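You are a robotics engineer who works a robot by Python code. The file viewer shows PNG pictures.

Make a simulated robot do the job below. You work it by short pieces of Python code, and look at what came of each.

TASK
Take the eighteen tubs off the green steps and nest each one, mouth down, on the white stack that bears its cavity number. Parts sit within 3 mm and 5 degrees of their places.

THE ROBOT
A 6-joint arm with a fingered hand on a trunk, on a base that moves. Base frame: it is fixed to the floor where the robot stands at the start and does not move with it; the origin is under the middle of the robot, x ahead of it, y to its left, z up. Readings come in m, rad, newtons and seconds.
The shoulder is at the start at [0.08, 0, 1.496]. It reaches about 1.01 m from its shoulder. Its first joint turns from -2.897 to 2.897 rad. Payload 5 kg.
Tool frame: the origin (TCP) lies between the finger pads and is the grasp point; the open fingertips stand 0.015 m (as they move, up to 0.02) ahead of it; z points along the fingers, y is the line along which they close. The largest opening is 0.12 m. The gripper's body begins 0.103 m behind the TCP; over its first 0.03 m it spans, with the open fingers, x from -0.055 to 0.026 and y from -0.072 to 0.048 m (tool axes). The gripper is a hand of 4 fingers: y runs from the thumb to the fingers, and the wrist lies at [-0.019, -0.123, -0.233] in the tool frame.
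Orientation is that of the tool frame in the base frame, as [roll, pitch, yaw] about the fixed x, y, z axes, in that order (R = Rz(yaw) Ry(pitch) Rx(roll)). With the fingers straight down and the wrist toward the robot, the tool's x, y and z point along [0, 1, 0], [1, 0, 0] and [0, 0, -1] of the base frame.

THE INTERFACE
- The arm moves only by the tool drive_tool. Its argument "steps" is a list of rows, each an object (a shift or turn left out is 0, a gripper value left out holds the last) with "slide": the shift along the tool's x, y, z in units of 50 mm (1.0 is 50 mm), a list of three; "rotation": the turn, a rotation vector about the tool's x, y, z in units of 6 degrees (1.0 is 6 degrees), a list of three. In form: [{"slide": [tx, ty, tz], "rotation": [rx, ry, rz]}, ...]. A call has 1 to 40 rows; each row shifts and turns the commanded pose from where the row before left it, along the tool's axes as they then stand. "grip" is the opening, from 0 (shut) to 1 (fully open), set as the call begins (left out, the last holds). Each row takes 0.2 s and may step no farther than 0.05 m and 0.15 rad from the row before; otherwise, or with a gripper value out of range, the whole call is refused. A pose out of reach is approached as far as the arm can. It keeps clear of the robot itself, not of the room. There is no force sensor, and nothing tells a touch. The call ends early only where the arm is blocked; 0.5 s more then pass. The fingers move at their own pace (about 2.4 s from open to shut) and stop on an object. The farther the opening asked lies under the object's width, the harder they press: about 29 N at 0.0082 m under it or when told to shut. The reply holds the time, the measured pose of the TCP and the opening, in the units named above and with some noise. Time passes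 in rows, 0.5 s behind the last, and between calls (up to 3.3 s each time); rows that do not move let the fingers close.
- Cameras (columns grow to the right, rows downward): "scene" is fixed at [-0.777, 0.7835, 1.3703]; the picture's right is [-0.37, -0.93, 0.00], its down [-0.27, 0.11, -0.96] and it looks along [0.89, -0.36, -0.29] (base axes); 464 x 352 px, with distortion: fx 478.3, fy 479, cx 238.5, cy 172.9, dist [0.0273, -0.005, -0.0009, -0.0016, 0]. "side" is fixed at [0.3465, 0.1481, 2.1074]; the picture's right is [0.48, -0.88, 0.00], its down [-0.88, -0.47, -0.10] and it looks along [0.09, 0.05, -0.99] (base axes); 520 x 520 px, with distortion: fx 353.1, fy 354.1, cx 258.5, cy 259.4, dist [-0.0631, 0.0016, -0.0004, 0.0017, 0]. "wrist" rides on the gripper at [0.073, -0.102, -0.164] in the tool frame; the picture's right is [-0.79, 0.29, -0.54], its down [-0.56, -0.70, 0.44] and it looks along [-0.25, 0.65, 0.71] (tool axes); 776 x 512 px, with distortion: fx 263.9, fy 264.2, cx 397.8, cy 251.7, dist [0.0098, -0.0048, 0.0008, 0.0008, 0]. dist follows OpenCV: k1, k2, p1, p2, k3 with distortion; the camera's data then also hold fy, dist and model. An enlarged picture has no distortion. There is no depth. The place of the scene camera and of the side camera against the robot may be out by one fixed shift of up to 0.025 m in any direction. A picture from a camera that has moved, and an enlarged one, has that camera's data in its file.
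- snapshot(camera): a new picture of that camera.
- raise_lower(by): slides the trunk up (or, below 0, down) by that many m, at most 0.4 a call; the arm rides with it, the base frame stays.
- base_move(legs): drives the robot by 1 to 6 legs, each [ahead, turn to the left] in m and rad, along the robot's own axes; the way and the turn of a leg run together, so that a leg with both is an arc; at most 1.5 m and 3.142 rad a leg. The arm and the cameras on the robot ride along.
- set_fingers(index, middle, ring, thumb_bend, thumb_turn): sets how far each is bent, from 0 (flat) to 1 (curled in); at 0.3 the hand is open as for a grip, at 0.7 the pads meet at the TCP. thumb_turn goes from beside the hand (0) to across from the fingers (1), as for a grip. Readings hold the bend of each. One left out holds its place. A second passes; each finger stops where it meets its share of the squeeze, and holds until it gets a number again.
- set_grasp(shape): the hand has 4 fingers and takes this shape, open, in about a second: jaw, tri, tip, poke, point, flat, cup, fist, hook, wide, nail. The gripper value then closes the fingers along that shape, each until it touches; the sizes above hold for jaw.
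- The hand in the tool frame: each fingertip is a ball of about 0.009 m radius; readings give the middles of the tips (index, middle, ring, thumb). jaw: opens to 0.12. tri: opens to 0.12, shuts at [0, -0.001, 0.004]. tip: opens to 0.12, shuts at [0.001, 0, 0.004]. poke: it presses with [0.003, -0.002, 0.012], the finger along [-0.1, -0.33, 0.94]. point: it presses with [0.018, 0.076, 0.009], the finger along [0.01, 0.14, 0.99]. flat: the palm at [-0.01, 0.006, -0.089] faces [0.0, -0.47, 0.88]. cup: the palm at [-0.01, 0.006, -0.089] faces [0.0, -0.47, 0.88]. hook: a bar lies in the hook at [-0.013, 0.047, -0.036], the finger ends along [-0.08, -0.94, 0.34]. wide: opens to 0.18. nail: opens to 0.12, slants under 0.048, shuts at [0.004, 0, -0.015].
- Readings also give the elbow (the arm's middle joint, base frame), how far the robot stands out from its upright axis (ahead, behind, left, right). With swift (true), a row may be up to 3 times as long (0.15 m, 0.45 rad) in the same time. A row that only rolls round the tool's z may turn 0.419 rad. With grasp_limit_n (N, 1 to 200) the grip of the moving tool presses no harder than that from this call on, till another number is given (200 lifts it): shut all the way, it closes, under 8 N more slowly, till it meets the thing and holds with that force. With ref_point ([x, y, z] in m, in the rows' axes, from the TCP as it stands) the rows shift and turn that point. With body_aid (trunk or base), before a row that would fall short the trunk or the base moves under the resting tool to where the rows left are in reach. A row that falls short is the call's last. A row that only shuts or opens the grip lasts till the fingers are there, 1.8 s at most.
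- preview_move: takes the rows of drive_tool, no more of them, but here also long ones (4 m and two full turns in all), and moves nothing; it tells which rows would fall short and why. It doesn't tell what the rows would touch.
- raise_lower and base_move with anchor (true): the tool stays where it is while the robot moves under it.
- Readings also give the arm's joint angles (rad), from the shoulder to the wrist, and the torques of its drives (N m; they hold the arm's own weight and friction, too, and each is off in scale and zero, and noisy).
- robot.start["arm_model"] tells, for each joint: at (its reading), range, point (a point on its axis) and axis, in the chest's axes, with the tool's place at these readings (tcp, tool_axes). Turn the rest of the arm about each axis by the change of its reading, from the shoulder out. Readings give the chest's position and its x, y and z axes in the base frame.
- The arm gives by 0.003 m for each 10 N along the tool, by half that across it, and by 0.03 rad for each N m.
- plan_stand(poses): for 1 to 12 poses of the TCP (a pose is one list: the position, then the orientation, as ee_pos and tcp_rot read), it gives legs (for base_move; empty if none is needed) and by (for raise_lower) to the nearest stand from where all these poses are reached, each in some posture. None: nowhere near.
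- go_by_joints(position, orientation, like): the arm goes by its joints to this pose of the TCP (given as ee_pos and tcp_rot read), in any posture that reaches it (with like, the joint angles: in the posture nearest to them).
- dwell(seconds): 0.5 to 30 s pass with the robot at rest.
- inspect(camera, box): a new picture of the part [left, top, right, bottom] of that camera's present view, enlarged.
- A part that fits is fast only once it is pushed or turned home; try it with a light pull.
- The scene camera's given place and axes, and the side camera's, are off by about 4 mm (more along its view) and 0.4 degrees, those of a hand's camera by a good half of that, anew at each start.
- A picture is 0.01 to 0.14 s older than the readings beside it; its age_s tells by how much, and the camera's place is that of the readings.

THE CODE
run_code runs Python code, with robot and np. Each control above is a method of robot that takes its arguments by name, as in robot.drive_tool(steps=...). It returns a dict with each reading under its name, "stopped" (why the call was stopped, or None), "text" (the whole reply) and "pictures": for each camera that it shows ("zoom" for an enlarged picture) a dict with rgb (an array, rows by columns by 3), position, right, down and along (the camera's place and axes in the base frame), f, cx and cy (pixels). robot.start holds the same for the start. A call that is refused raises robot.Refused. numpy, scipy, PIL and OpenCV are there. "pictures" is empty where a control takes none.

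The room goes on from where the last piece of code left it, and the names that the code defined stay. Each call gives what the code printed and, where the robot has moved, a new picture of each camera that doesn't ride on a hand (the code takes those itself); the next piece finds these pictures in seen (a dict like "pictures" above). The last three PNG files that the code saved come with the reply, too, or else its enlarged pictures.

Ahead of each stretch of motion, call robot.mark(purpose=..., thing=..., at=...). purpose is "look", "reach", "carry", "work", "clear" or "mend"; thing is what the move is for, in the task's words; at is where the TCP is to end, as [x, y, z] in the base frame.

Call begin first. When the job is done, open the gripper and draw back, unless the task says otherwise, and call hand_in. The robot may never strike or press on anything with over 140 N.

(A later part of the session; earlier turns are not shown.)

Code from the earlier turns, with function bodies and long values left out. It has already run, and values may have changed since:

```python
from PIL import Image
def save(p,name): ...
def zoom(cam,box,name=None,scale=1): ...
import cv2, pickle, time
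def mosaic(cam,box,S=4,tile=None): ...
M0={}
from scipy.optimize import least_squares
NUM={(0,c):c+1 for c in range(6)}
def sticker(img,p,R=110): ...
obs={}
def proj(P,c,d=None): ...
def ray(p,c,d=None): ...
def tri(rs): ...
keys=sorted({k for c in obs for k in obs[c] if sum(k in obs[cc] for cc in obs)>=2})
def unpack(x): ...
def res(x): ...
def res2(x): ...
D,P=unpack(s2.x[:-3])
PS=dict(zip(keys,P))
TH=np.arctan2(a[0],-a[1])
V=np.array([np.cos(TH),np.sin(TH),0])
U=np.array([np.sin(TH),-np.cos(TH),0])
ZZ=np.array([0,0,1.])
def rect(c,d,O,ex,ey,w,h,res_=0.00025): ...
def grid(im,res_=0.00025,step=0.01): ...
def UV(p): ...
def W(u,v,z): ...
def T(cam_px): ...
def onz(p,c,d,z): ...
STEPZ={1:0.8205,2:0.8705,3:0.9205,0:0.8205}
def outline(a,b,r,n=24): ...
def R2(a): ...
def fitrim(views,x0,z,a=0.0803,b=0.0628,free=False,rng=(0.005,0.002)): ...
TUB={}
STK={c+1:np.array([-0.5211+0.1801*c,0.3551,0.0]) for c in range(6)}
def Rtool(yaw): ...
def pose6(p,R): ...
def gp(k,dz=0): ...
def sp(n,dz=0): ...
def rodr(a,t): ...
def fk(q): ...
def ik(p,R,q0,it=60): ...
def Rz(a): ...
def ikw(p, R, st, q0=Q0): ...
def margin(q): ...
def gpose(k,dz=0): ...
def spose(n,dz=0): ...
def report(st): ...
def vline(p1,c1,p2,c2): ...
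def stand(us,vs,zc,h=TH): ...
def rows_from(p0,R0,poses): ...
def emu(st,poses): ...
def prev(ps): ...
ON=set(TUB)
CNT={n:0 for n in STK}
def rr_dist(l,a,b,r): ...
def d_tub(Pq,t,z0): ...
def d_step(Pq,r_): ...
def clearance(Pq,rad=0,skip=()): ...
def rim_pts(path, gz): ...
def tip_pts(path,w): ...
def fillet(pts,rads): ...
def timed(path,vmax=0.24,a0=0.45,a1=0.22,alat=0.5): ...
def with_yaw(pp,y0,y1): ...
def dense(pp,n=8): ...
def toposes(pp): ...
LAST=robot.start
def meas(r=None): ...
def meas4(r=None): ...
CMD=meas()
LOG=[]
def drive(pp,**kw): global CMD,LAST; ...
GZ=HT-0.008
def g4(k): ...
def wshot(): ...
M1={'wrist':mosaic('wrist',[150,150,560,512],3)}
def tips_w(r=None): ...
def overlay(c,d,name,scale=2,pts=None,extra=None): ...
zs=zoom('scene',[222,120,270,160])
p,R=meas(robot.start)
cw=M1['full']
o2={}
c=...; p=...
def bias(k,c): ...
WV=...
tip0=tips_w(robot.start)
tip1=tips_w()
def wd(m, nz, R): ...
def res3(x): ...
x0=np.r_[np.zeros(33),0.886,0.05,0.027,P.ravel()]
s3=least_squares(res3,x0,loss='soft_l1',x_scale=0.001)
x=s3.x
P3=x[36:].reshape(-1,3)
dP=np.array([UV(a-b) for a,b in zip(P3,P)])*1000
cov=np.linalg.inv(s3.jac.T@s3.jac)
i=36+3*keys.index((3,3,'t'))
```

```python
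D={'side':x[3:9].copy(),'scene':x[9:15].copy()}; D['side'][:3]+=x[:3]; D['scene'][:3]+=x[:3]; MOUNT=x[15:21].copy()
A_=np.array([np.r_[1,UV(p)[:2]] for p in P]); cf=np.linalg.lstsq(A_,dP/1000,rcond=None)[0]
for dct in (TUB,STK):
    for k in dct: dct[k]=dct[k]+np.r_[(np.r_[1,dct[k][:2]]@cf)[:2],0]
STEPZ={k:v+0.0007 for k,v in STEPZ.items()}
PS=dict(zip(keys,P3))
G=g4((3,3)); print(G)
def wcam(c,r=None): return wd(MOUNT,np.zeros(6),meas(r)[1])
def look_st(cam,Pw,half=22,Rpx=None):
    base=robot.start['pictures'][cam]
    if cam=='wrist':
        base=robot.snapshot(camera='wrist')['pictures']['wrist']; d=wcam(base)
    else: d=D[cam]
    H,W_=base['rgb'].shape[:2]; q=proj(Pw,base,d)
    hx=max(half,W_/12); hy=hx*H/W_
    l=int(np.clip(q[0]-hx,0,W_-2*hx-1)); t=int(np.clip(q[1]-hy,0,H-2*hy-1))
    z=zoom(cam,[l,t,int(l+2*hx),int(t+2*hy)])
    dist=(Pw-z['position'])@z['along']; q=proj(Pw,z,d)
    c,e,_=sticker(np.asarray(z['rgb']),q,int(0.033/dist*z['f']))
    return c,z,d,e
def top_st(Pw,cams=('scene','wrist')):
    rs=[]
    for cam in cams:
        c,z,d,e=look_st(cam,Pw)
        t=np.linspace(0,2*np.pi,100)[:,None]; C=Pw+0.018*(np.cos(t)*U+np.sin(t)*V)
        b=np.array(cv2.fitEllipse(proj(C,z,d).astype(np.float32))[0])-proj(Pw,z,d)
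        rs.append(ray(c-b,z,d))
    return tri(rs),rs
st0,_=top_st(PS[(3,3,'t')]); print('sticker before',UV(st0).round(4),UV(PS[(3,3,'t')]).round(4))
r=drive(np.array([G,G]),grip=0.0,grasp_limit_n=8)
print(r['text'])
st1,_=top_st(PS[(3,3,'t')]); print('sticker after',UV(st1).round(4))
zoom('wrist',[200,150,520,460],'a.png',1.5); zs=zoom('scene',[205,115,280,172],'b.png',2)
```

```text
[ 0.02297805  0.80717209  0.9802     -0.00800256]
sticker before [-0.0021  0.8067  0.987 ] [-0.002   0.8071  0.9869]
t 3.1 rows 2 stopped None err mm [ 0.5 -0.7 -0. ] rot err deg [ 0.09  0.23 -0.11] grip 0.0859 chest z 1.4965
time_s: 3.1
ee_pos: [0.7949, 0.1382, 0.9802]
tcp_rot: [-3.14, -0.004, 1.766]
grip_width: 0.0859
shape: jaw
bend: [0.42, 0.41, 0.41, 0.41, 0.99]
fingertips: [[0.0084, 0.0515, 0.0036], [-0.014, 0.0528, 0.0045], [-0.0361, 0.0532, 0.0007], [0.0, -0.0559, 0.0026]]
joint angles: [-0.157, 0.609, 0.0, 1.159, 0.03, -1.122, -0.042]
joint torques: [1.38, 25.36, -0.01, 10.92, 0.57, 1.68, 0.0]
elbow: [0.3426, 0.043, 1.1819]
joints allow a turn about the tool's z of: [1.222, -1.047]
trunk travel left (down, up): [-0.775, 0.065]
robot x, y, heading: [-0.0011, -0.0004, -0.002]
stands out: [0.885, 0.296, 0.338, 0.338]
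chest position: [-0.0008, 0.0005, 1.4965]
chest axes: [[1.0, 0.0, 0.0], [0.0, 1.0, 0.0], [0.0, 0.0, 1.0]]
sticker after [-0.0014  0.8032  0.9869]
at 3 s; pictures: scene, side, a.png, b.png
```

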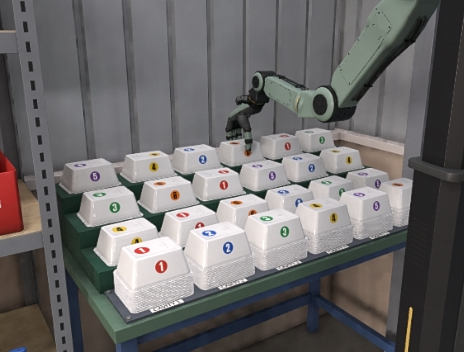

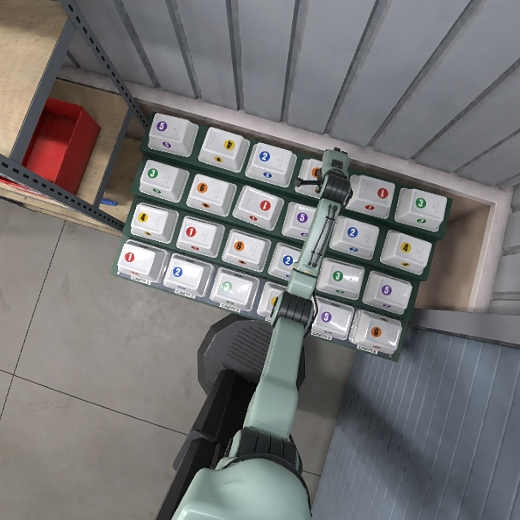

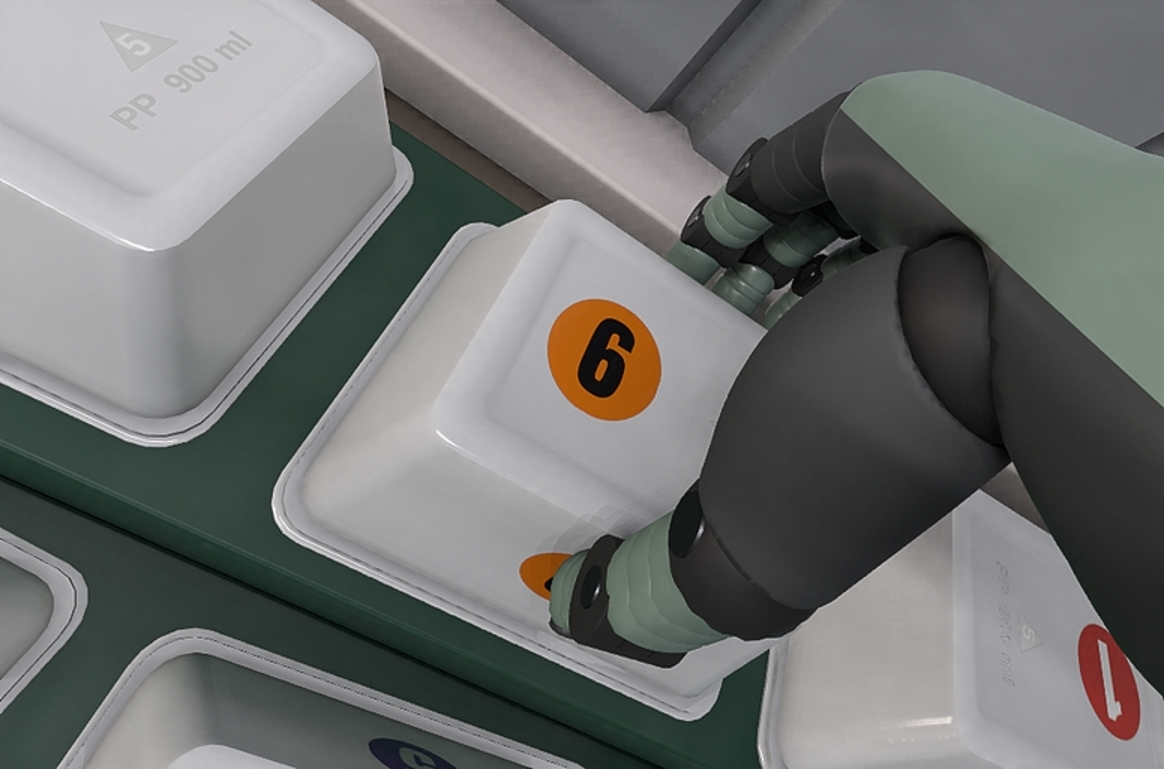

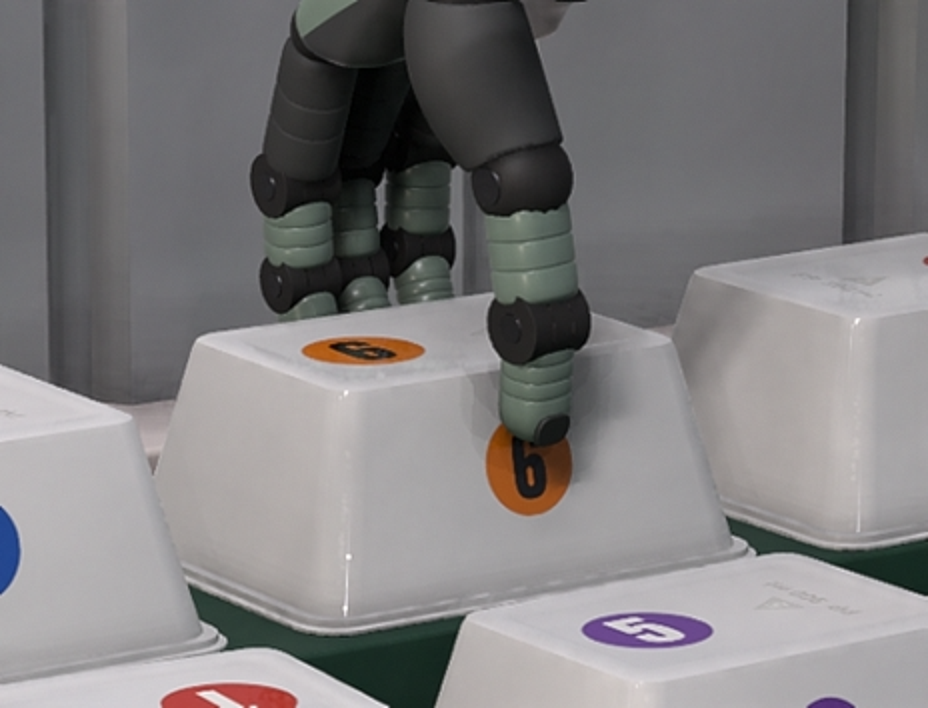

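```python
def wmos(box=(200,170,480,460),S=3):
    c=mosaic('wrist',list(box),S); return c,wcam(c)
c,d=wmos()
xx,cnt,e=fitrim([(c,d)],TUB[(3,3)]+[0,-0.002,0.04],STEPZ[3]+0.0015,a=0.0801,b=0.063,rng=(0.005,0.002,0.002))
print(xx[:2],np.degrees(xx[2]),cnt,e); m4=meas4(); print(m4, 'rel',(xx[:2]-m4[:2])*1000,np.degrees(xx[2]-m4[3]))
xx0,cnt,e=fitrim([(M1['wrist'],wcam(M1['wrist']))],TUB[(3,3)],STEPZ[3]+0.0015,a=0.0801,b=0.063,rng=(0.005,0.002,0.002))
print('before',xx0[:2],np.degrees(xx0[2]),cnt,e)
WREF=(c,d,meas(),xx.copy())
```

```text
[0.02370007 0.80387731] 0.254091638904486 [24, 1, 24, 0] 0.012966466464023331
[ 0.02350892  0.80648161  0.9802     -0.0060694 ] rel [ 0.19115224 -2.60429438] 0.6018426984083886
before [0.02299341 0.80646944] -0.4583643615664396 [24, 1, 17, 0] 0.011921017058692807
at 3 s; pictures: 166_zoom.png, 167_zoom.png, 168_zoom.png
```

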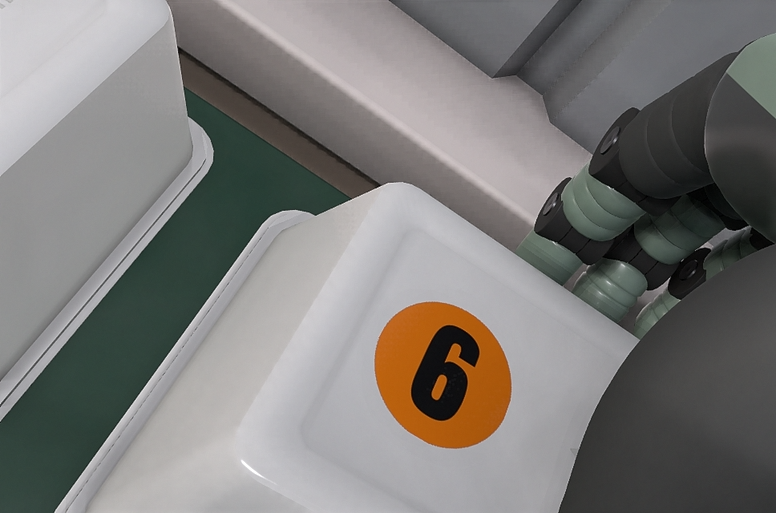

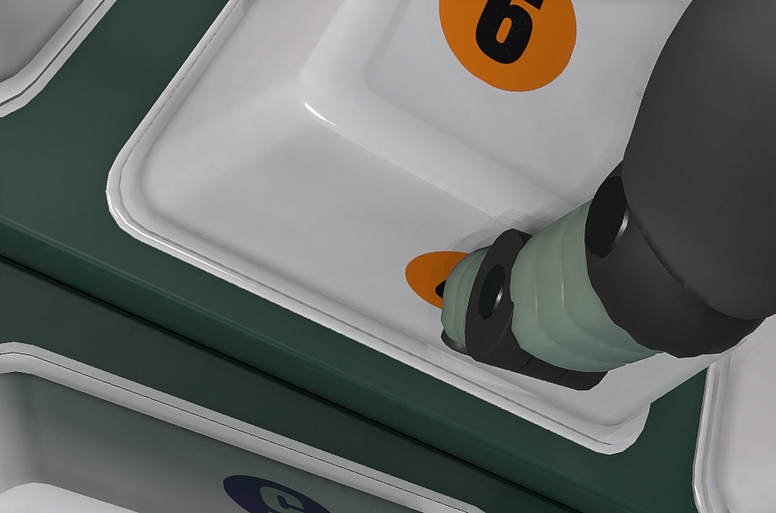

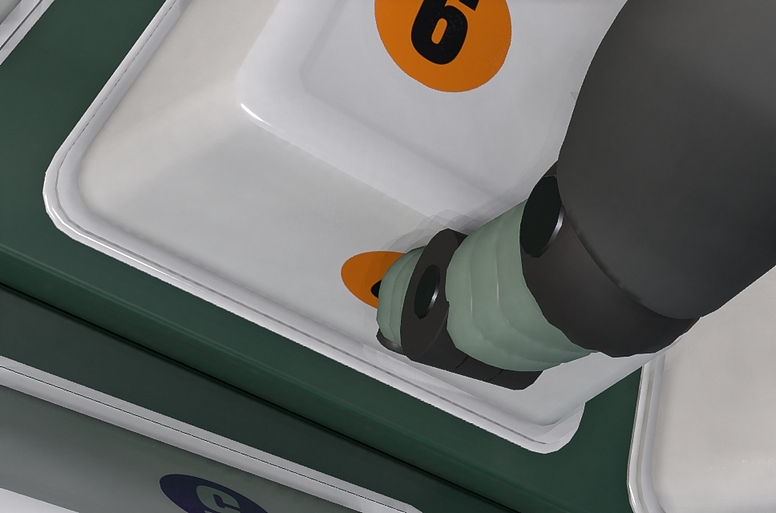

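```python
OFFV=0.003
def s4(n,dz=0):
    t=STK[n]; return np.array([t[0]-0.0003,t[1]+OFFV,STEPZ[0]+0.004*(CNT[n]+1)+GZ+dz,np.radians(-0.6)])
def cur_stand():
    x_,y_,h=LAST['robot x, y, heading']; return [x_,y_,h,LAST['chest position'][2]]
def wedge(pp,st):
    sh=UV(np.array([st[0]+0.08*np.cos(st[2]),st[1]+0.08*np.sin(st[2]),0]))[:2]
    wv=pp[:,:2]+[0.019,-0.123]-sh; r=np.linalg.norm(wv,axis=1)
    az=np.arctan2(-wv[:,0],wv[:,1])-(st[2]-TH)
    rl=np.interp(np.degrees(np.abs(az)),[0,30,45,57,60],[0.27,0.27,0.25,0.22,0.21])-np.clip((pp[:,2]-0.88)/0.09,0,1)*0.018
    return np.maximum(r-rl,np.sin(np.clip(np.abs(az)-np.radians(60),-1,1))*r).min()
def plen(p): return np.linalg.norm(np.diff(p[:,:3],axis=0),axis=1).sum()
def hpaths(a,b,st,z):
    # horizontal via points: none if the straight line keeps off the trunk
    def ok(v):
        p=fillet([np.r_[a[:2],z]]+[np.r_[x_,z] for x_ in v]+[np.r_[b[:2],z]],[0.3]*len(v))[::8]
        return wedge(p,st),plen(p)
    need=min(0.018,wedge(np.array([np.r_[a[:2],z],np.r_[b[:2],z]]),st)-0.002)
    if ok([])[0]>=need: return []
    best=None
    for u_ in np.arange(min(a[0],b[0])-0.09,max(a[0],b[0])+0.09,0.03):
        for v_ in np.arange(0.44,0.74,0.02):
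            m,L=ok([[u_,v_]])
            if m>=need and (best is None or L<best[0]): best=(L,[np.array([u_,v_])])
    return best[1]
def build(a,b,via,h1,h2,r1,r2):
    A=a[:3]+[0,0,h1]; B=b[:3]+[0,0,h2]
    hp=[A[:2]]+list(via)+[B[:2]]; S=np.r_[0,np.cumsum(np.linalg.norm(np.diff(hp,axis=0),axis=1))]
    mid=[np.r_[v,A[2]+(B[2]-A[2])*s_/S[-1]] for v,s_ in zip(via,S[1:-1])]
    return fillet([a[:3],A]+mid+[B,b[:3]],[r1]+[0.3]*len(via)+[r2])
def plan_carry(k,a,b,st=None):
    st=st or cur_stand(); n=NUM[k]; via=hpaths(a,b,st,0.97); best=None
    seat=s4(n)[2]; h2=seat+0.095-b[2]
    for h1 in np.arange(0.035,0.19,0.01):
        for h2 in seat-b[2]+np.array([0.09,0.10,0.11]):
            p=build(a,b,via,h1,h2,(min(0.04,h1-0.012),0.05),(0.05,0.035))
            L=plen(p)+0.5*(h2+b[2]-seat)
            if best and L>=best[0]: continue
            q=with_yaw(p[::5],a[3],b[3]); off=np.linalg.norm(q[:,:2]-b[:2],axis=1)
            q1=q[off>0.005]
            c1=clearance(rim_pts(q1[q1[:,2]-a[2]>0.015] if False else q1[np.linalg.norm(q1[:,:3]-a[:3],axis=1)>0.02],GZ)-[0,0.003,0],skip=(k,))
            lim=0.013 if k[0]==3 else 0.009
            if c1[0]>=lim and (q1[np.linalg.norm(q1[:,:2]-b[:2],axis=1)<0.15][:,2]>seat+0.074).all():
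                c2=clearance(rim_pts(q1[np.linalg.norm(q1[:,:2]-a[:2],axis=1)>0.012],GZ)-[0,0.003,0],skip=(k,))
                if c2[0]>=0.013: best=(L,p,h1,h2,c2)
    L,p,h1,h2,c2=best
    pp=with_yaw(timed(p),a[3],b[3])
    print('carry',k,'->',n,'h1',round(h1,3),'h2',round(h2,3),'clear',c2,'via',np.round(via,2).tolist(),'wedge',round(wedge(pp,st),3),'rows',len(pp)-1)
    return pp
def check(pp):
    t=robot.preview_move(steps=rows_from(*CMD,toposes(pp)))['text'].split('\n')[0]
    if 'every row' not in t: print(t)
    return 'every row' in t
pp=plan_carry((3,3),G,s4(6,0.045)); print(pp.round(3)); print(check(pp[1:]))
```

```text
carry (3, 3) -> 6 h1 0.115 h2 0.045 clear (0.0172, (3, 4)) via [] wedge 0.153 rows 20
[[ 0.023  0.807  0.98  -0.008]
 [ 0.023  0.807  0.989 -0.008]
 [ 0.023  0.807  1.016 -0.008]
 [ 0.023  0.807  1.055 -0.008]
 [ 0.028  0.801  1.079 -0.008]
 [ 0.041  0.784  1.087 -0.008]
 [ 0.065  0.754  1.081 -0.008]
 [ 0.094  0.718  1.071 -0.008]
 [ 0.124  0.681  1.061 -0.008]
 [ 0.153  0.644  1.051 -0.009]
 [ 0.182  0.608  1.041 -0.009]
 [ 0.212  0.571  1.031 -0.009]
 [ 0.241  0.534  1.021 -0.01 ]
 [ 0.27   0.498  1.011 -0.01 ]
 [ 0.299  0.461  1.001 -0.01 ]
 [ 0.329  0.424  0.991 -0.01 ]
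 [ 0.356  0.39   0.982 -0.01 ]
 [ 0.373  0.369  0.966 -0.01 ]
 [ 0.379  0.361  0.947 -0.01 ]
 [ 0.379  0.361  0.934 -0.01 ]
 [ 0.379  0.361  0.929 -0.01 ]]
True
at 3 s; pictures: scene, side
```

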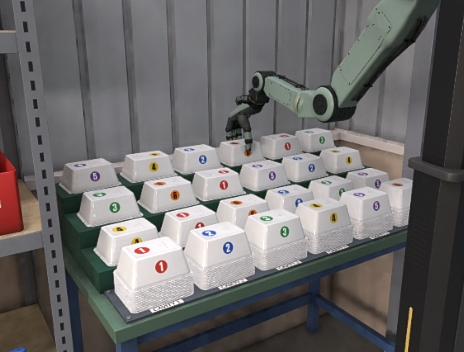

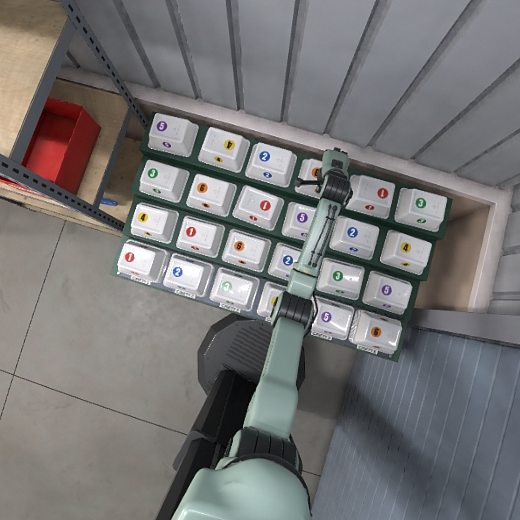

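```python
pp=plan_carry((3,3),G,s4(6,0.055))
robot.mark(purpose='carry',thing='tub 6 to the cavity 6 stack',at=list(map(float,W(*s4(6)[:3]))))
r=drive(pp[1:]); ON.discard((3,3))
print(r['fingertips'],r['joint angles'])
c,d=wmos()
cmp_=np.hstack([WREF[0]['rgb'],c['rgb']]); Image.fromarray(cmp_).save('a.png')
zoom('scene',[330,130,420,235],'b.png',2); zoom('side',[320,270,420,370],'c.png',1.5)
```

```text
carry (3, 3) -> 6 h1 0.115 h2 0.035 clear (0.0172, (3, 4)) via [] wedge 0.153 rows 20
t 7.6 rows 20 stopped None err mm [ 1.7  1.2 -0.2] rot err deg [ 0.09  0.23 -0.25] grip 0.0 chest z 1.4965
[[0.0082, 0.0067, 0.0051], [-0.0137, 0.0076, 0.004], [-0.0347, 0.0053, 0.0002], [-0.0002, -0.0052, 0.0028]] [0.977, 0.108, 0.0, 1.801, 0.592, -1.618, -1.054]
at 9 s; pictures: scene, side, a.png, b.png, c.png
```

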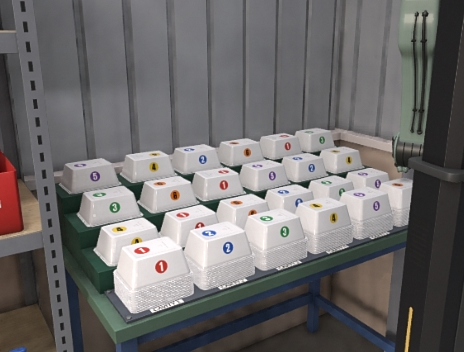

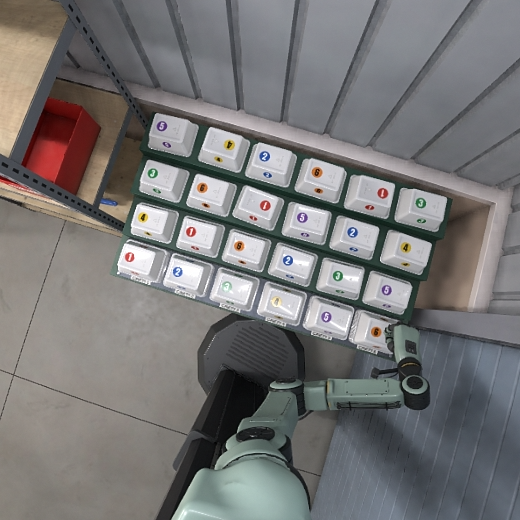

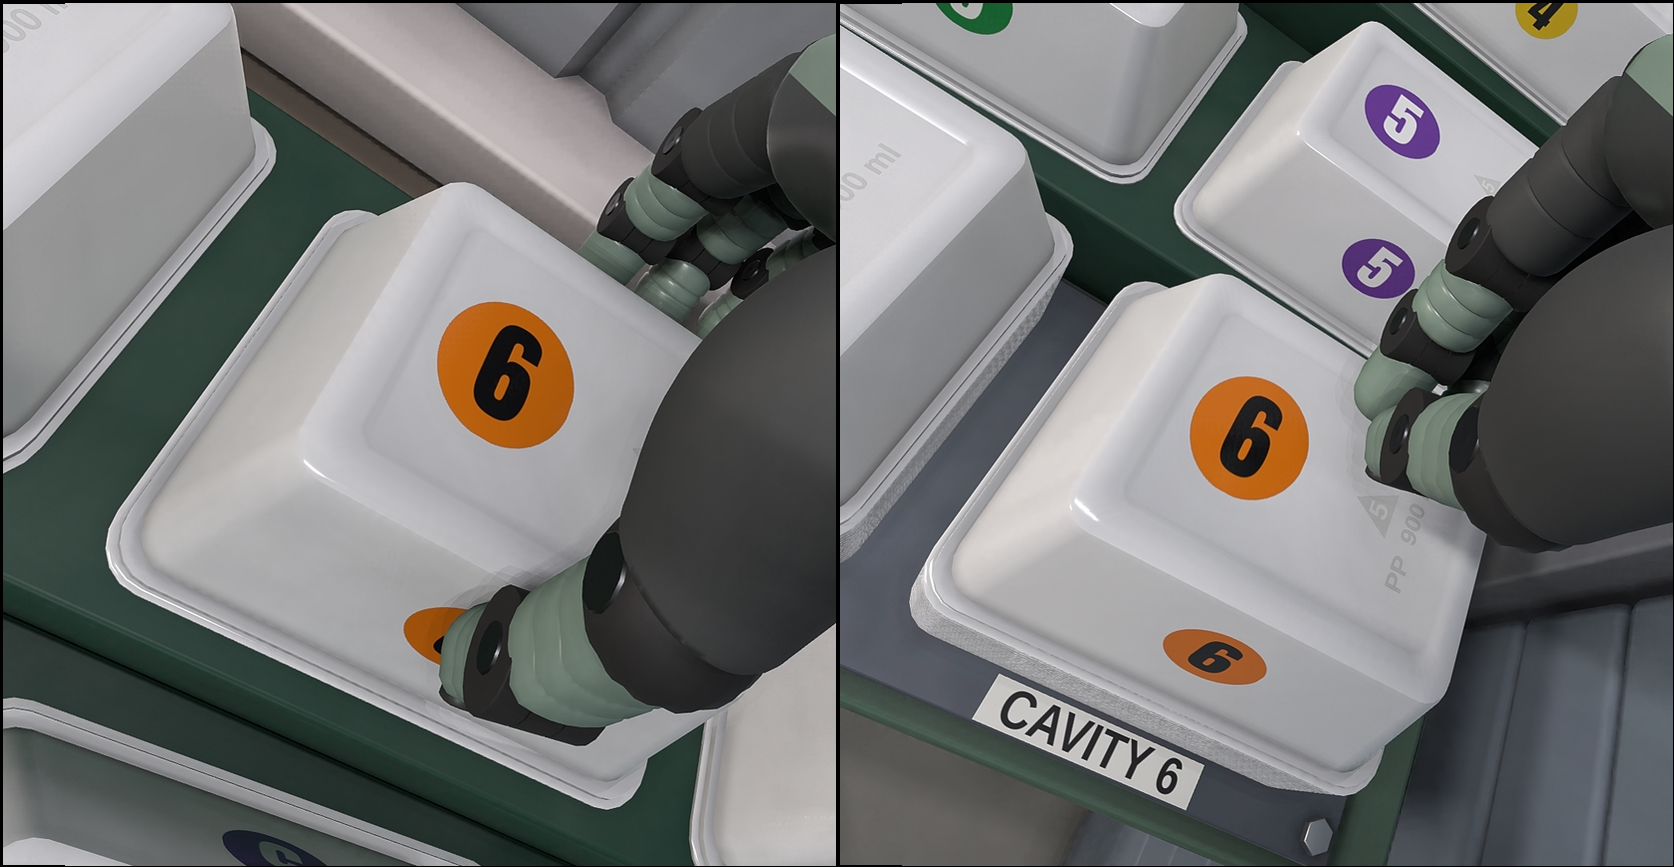

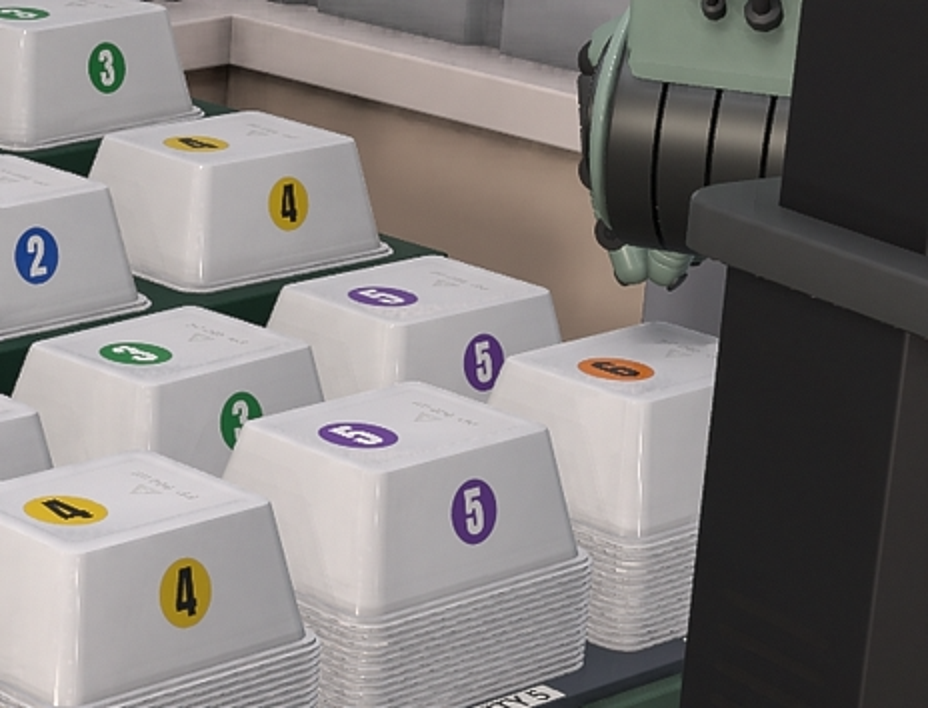

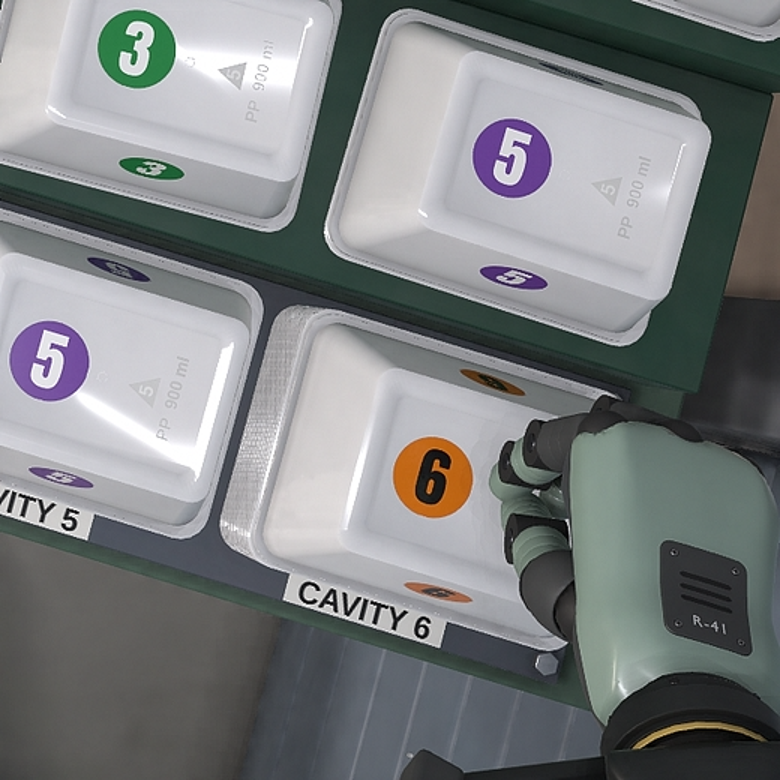

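```python
ON.add((3,3))
def side_rim(k,x0=None):
    t=TUB[k] if x0 is None else x0
    q=proj(W(t[0],t[1],STEPZ[k[0]]+0.02),robot.start['pictures']['side'],D['side'])
    z=zoom('side',[int(q[0]-44),int(q[1]-44),int(q[0]+44),int(q[1]+44)])
    return fitrim([(z,D['side'])],t,STEPZ[k[0]]+0.0015,a=0.0801,b=0.063,rng=(0.007,0.004,0.002,0.002)),z
for k in [(3,3),(2,3),(1,3),(3,2),(3,4),(1,5)]:
    (xx,cnt,e),z=side_rim(k); print(k,(xx[:2]*1000).round(1),round(np.degrees(xx[2]),1),cnt,round(e,2),'was',(TUB[k][:2]*1000).round(1),round(np.degrees(TUB[k][2]),1))
    if k==(3,3): save(z,'a.png')
zs=zoom('scene',[205,115,280,172],'b.png',2)
print(LOG[-1])
```

```text
(3, 3) [ 23.  804.4] -1.0 [24, 24, 24, 2] 0.08 was [ 23.  807.2] -0.5
(2, 3) [ 21.1 656.9] 2.1 [24, 24, 24, 24] 0.06 was [ 21.2 657.3] 2.0
(1, 3) [ 18.  506.8] -2.1 [24, 24, 24, 24] 0.03 was [ 17.8 507.5] -2.1
(3, 2) [-158.8  807. ] 0.4 [24, 24, 24, 1] 0.05 was [-158.7  807.3] 0.5
(3, 4) [201.3 799.1] 1.8 [24, 24, 24, 3] 0.04 was [201.1 799.2] 1.9
(1, 5) [377.8 506.7] -1.1 [24, 3, 24, 24] 0.03 was [377.6 506.6] -1.0
time_s: 7.6
ee_pos: [0.4308, -0.3011, 0.939]
tcp_rot: [-3.14, -0.004, 1.766]
grip_width: 0.0
shape: jaw
bend: [0.7, 0.71, 0.71, 0.7, 1.0]
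fingertips: [[0.0082, 0.0067, 0.0051], [-0.0137, 0.0076, 0.004], [-0.0347, 0.0053, 0.0002], [-0.0002, -0.0052, 0.0028]]
joint angles: [0.977, 0.108, 0.0, 1.801, 0.592, -1.618, -1.054]
joint torques: [1.65, 12.87, -0.76, 9.53, 2.11, 0.73, 0.02]
elbow: [0.1284, -0.0676, 1.092]
joints allow a turn about the tool's z of: [2.443, -0.698]
trunk travel left (down, up): [-0.775, 0.065]
robot x, y, heading: [-0.0011, -0.0004, -0.002]
stands out: [0.49, 0.296, 0.338, 0.404]
chest position: [-0.0006, 0.0002, 1.4965]
chest axes: [[1.0, 0.0, -0.0002], [0.0, 1.0, 0.0001], [0.0002, -0.0001, 1.0]]
at 12 s; pictures: a.png, b.png
```

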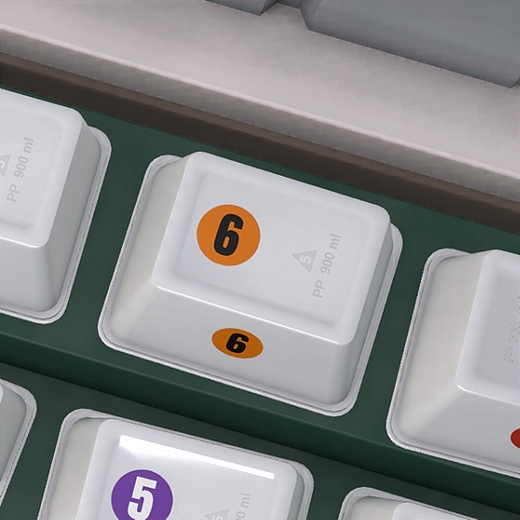

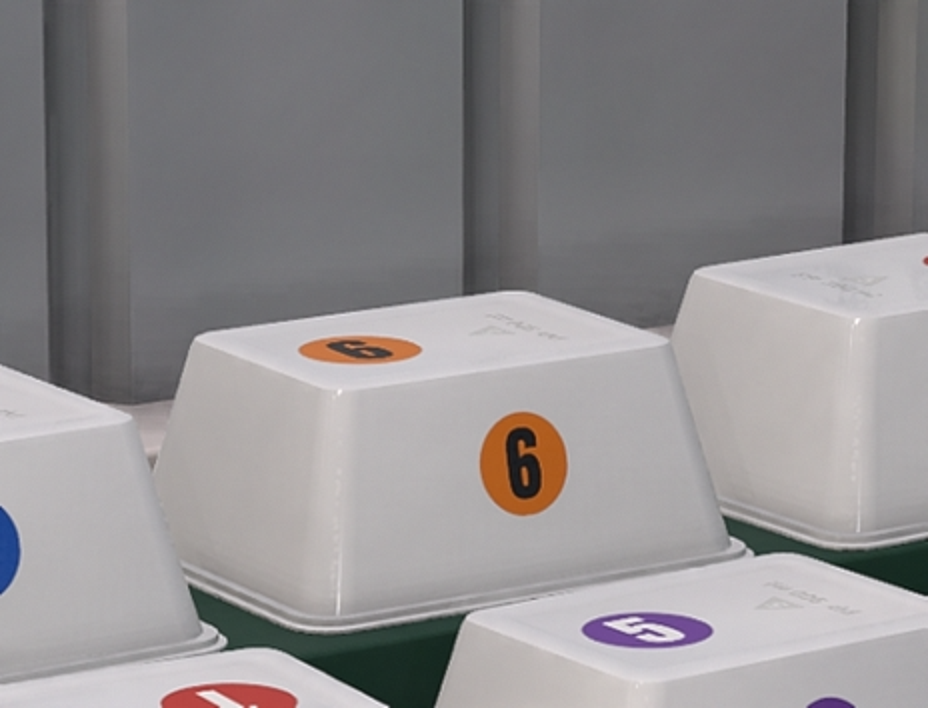

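```python
TUB[(3,3)]=np.array([0.0231,0.8046,np.radians(-1.0)])
def plan_reach(a,b,w,st=None,skip=()):
    st=st or cur_stand(); via=hpaths(a,b,st,0.95); best=None
    for h1 in np.arange(0.035,0.16,0.01):
        for h2 in np.arange(0.045,0.16,0.01):
            p=build(a,b,via,h1,h2,(min(0.04,h1-0.012),0.05),(0.05,min(0.04,h2-0.022)))
            L=plen(p)
            if best and L>=best[0]: continue
            q=with_yaw(p[::5],a[3],b[3])
            m=(np.linalg.norm(q[:,:2]-a[:2],axis=1)>0.003)&(np.linalg.norm(q[:,:2]-b[:2],axis=1)>0.003)
            far=(np.linalg.norm(q[:,:2]-a[:2],axis=1)>0.015)&(np.linalg.norm(q[:,:2]-b[:2],axis=1)>0.015)
            c1=clearance(tip_pts(q[m],w),0.010,skip); c2=clearance(tip_pts(q[far],w),0.010,skip)
            if c1[0]>=0.007 and c2[0]>=0.015: best=(L,p,h1,h2,c1,c2)
    L,p,h1,h2,c1,c2=best
    pp=with_yaw(timed(p),a[3],b[3])
    print('reach h1',round(h1,3),'h2',round(h2,3),'clear',c1,c2,'via',np.round(via,2).tolist(),'wedge',round(wedge(pp,st),3),'rows',len(pp)-1)
    return pp
def cmd4():
    p,R=CMD; return np.r_[UV(p),np.arctan2(R[1,1],R[0,1])-TH]
G=g4((3,3))+[0,0.002,-0.024,0]
pp=plan_reach(cmd4(),G,0.12); print(pp.round(3)[[0,1,2,3,4,-6,-5,-4,-3,-2,-1]])
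assert check(pp[1:])
robot.mark(purpose='mend',thing='tub 6 on the top green step',at=list(map(float,W(*G[:3]))))
r=drive(pp[1:],grip=1.0); print(r['fingertips'],r['joint torques'])
def both(Pw):
    s_,_=top_st(Pw); return UV(s_)
Pst=W(*TUB[(3,3)][:2],0.987)-0.025*U
print(both(Pst).round(4))
r=drive(np.array([G]),grip=0.0,grasp_limit_n=8); print(r['fingertips'],r['joint torques'],r['bend'])
print(both(Pst).round(4))
zoom('wrist',[200,150,520,460],'a.png',1.5); zs=zoom('scene',[205,115,280,172],'b.png',2)
```

```text
reach h1 0.045 h2 0.075 clear (0.0151, (3, 4)) (0.0151, (3, 4)) via [] wedge 0.153 rows 19
[[ 0.379  0.361  0.939 -0.01 ]
 [ 0.379  0.361  0.948 -0.01 ]
 [ 0.376  0.365  0.97  -0.01 ]
 [ 0.362  0.383  0.985 -0.011]
 [ 0.336  0.415  0.99  -0.011]
 [ 0.045  0.78   1.027 -0.017]
 [ 0.029  0.799  1.018 -0.017]
 [ 0.023  0.806  0.995 -0.017]
 [ 0.023  0.807  0.973 -0.017]
 [ 0.023  0.807  0.961 -0.017]
 [ 0.023  0.807  0.956 -0.017]]
t 18.4 rows 19 stopped None err mm [-1.7  0.8  0.2] rot err deg [-0.09  0.11 -0.25] grip 0.1134 chest z 1.4965
[[0.0081, 0.0687, 0.0041], [-0.0141, 0.069, 0.0046], [-0.036, 0.0709, -0.0003], [0.0, -0.0704, 0.0015]] [1.44, 25.5, 0.26, 10.53, 0.65, 1.89, -0.06]
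[-0.0016  0.8059  0.9865]
t 19.9 rows 1 stopped None err mm [-1.4  0.7  0.5] rot err deg [-0.09  0.11 -0.19] grip 0.0966 chest z 1.4965
[[0.0086, 0.0602, 0.0051], [-0.0139, 0.0584, 0.0051], [-0.0366, 0.0583, -0.0001], [0.0002, -0.06, 0.0031]] [1.09, 25.99, -0.47, 11.0, 0.59, 1.76, -0.05] [0.36, 0.37, 0.38, 0.39, 0.98]
[-0.0017  0.8068  0.9868]
at 20 s; pictures: scene, side, a.png, b.png
```

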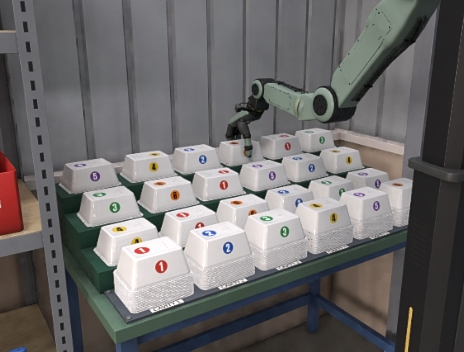

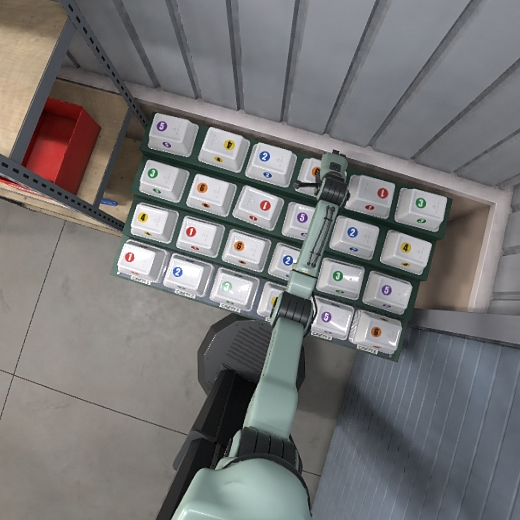

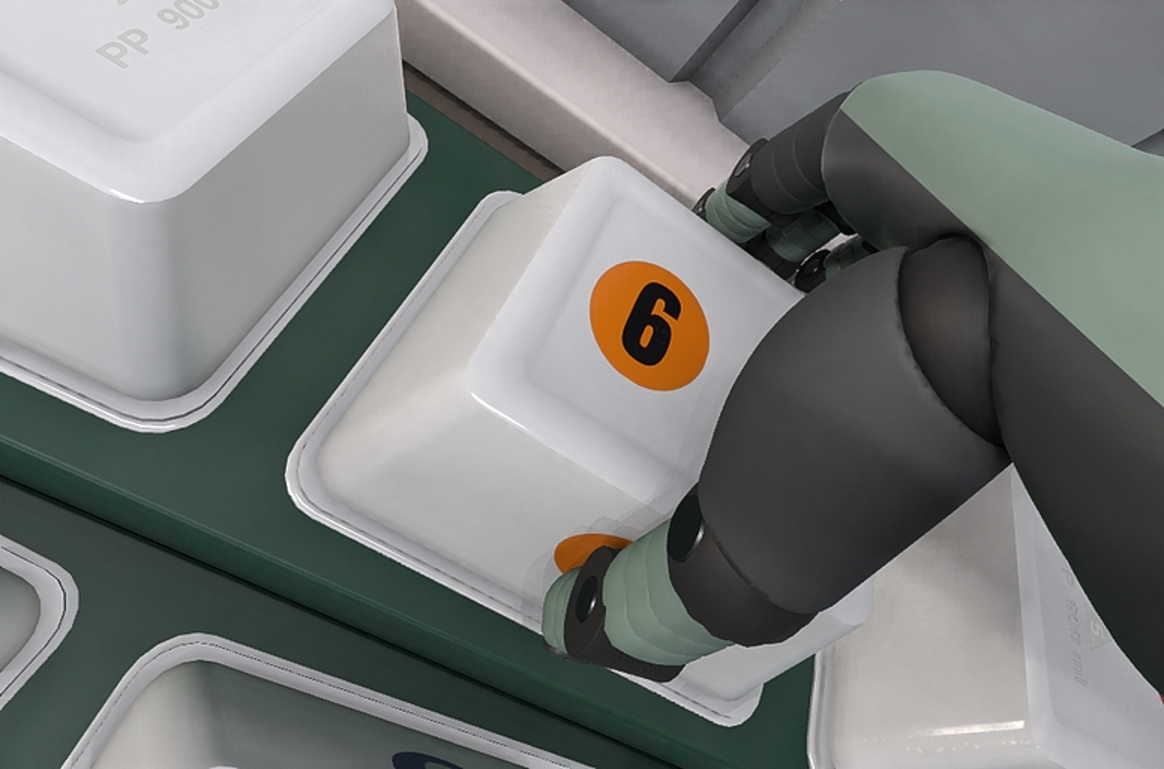

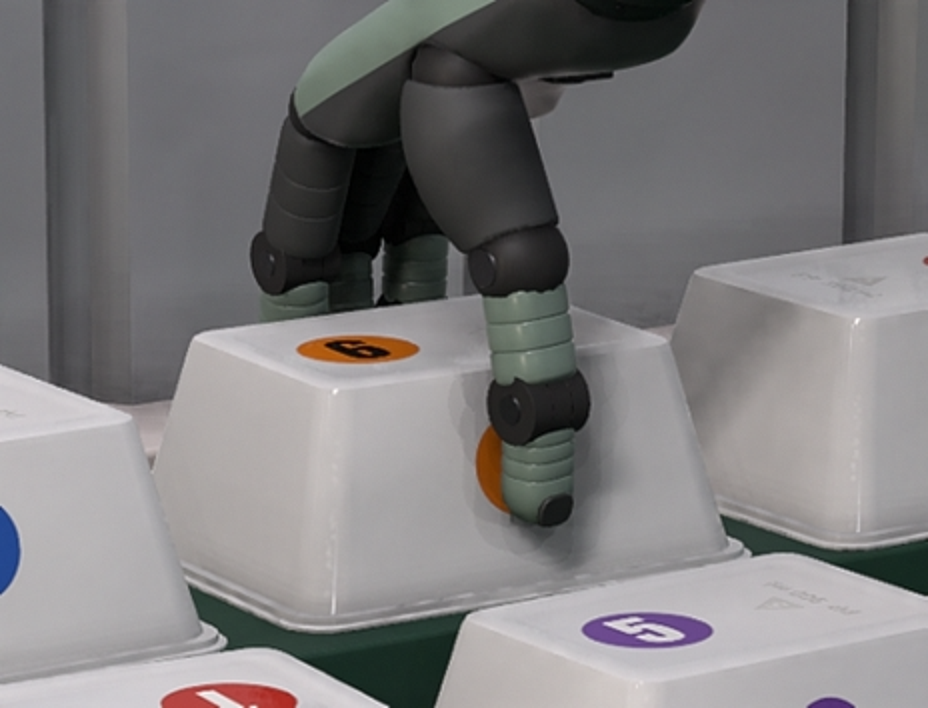

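```python
robot.mark(purpose='carry',thing='tub 6 to the cavity 6 stack',at=list(map(float,W(*s4(6)[:3]))))
r=drive(np.array([G+[0,0,z,0] for z in (0.003,0.008,0.012)])); print(r['fingertips'],r['joint torques'],r['bend'])
print(both(Pst+0.006*ZZ).round(4))
zoom('wrist',[200,150,520,460],'a.png',1.5); zs=zoom('scene',[205,115,280,172],'b.png',2)
```

```text
t 20.8 rows 3 stopped None err mm [ 1.6  0.1 -1.3] rot err deg [-0.09  0.11 -0.19] grip 0.0938 chest z 1.4965
[[0.0071, 0.0575, 0.0054], [-0.0142, 0.0577, 0.0049], [-0.0351, 0.0557, -0.0006], [0.0005, -0.0548, 0.004]] [0.94, 26.1, -0.5, 11.02, 0.53, 1.87, 0.12] [0.37, 0.38, 0.39, 0.4, 0.99]
[-0.001   0.8075  0.998 ]
at 21 s; pictures: scene, side, a.png, b.png
```

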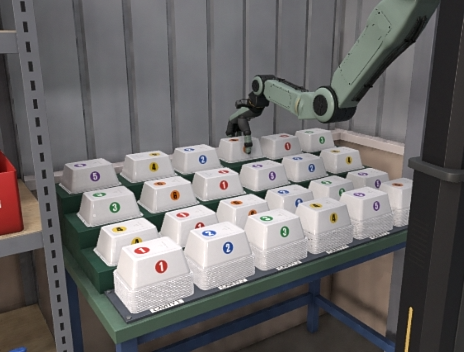

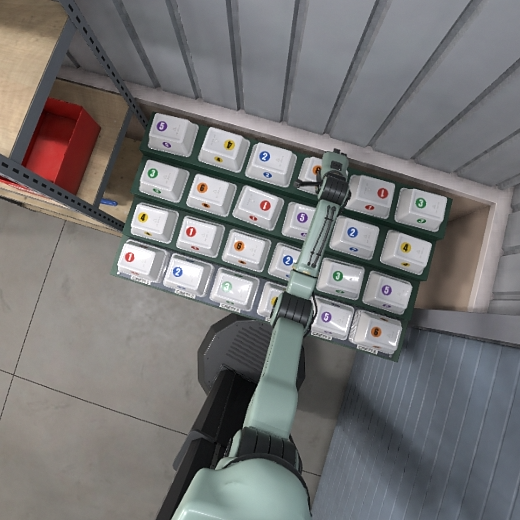

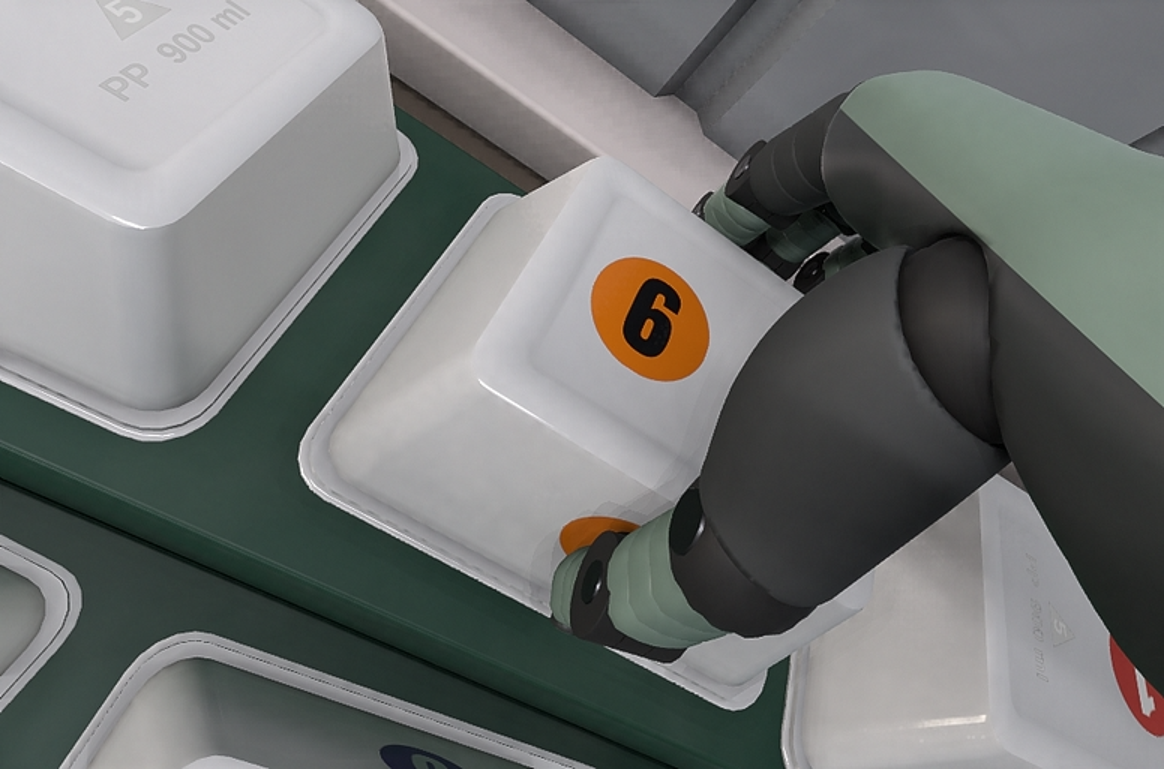

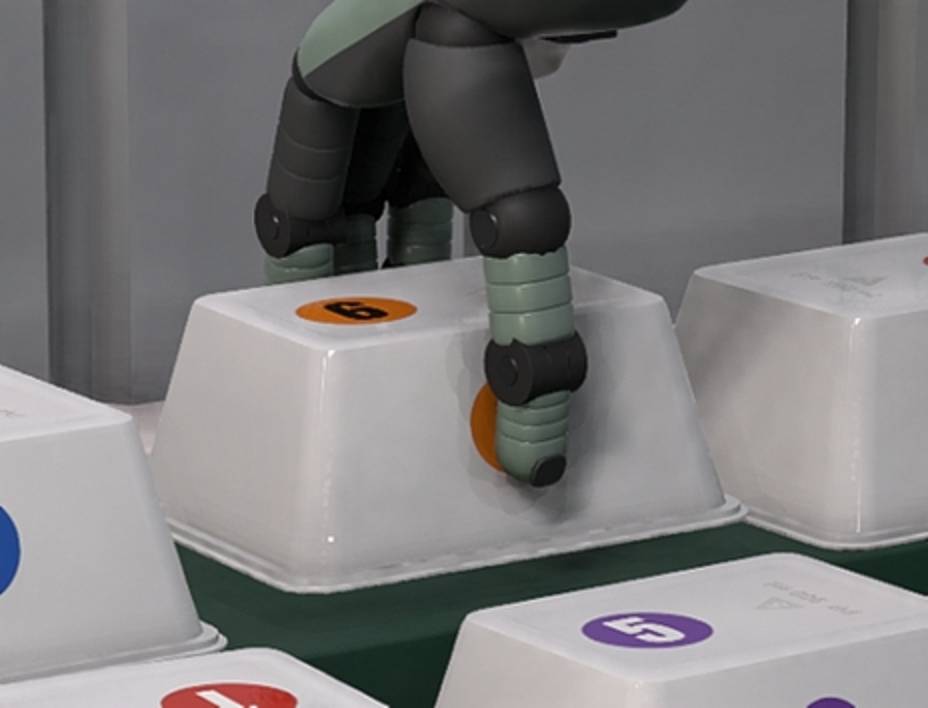

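```python
print(both(Pst+0.011*ZZ).round(4))
r=robot.dwell(seconds=1.5); LAST=r; print(r['time_s'],r['grip_width'],r['fingertips'],r['bend'],meas4().round(4))
print(both(Pst+0.011*ZZ).round(4))
zoom('wrist',[200,150,520,460],'a.png',1.5); zs=zoom('scene',[205,115,280,172],'b.png',2)
```

```text
[-9.000e-04  8.077e-01  9.979e-01]
22.3 0.0937 [[0.0083, 0.0566, 0.0049], [-0.0142, 0.0577, 0.0049], [-0.0351, 0.0557, -0.0006], [0.0005, -0.0541, 0.004]] [0.37, 0.38, 0.39, 0.4, 0.99] [ 0.0242  0.8069  0.9668 -0.0141]
[-0.0013  0.8082  0.9977]
at 22 s; pictures: scene, side, a.png, b.png
```

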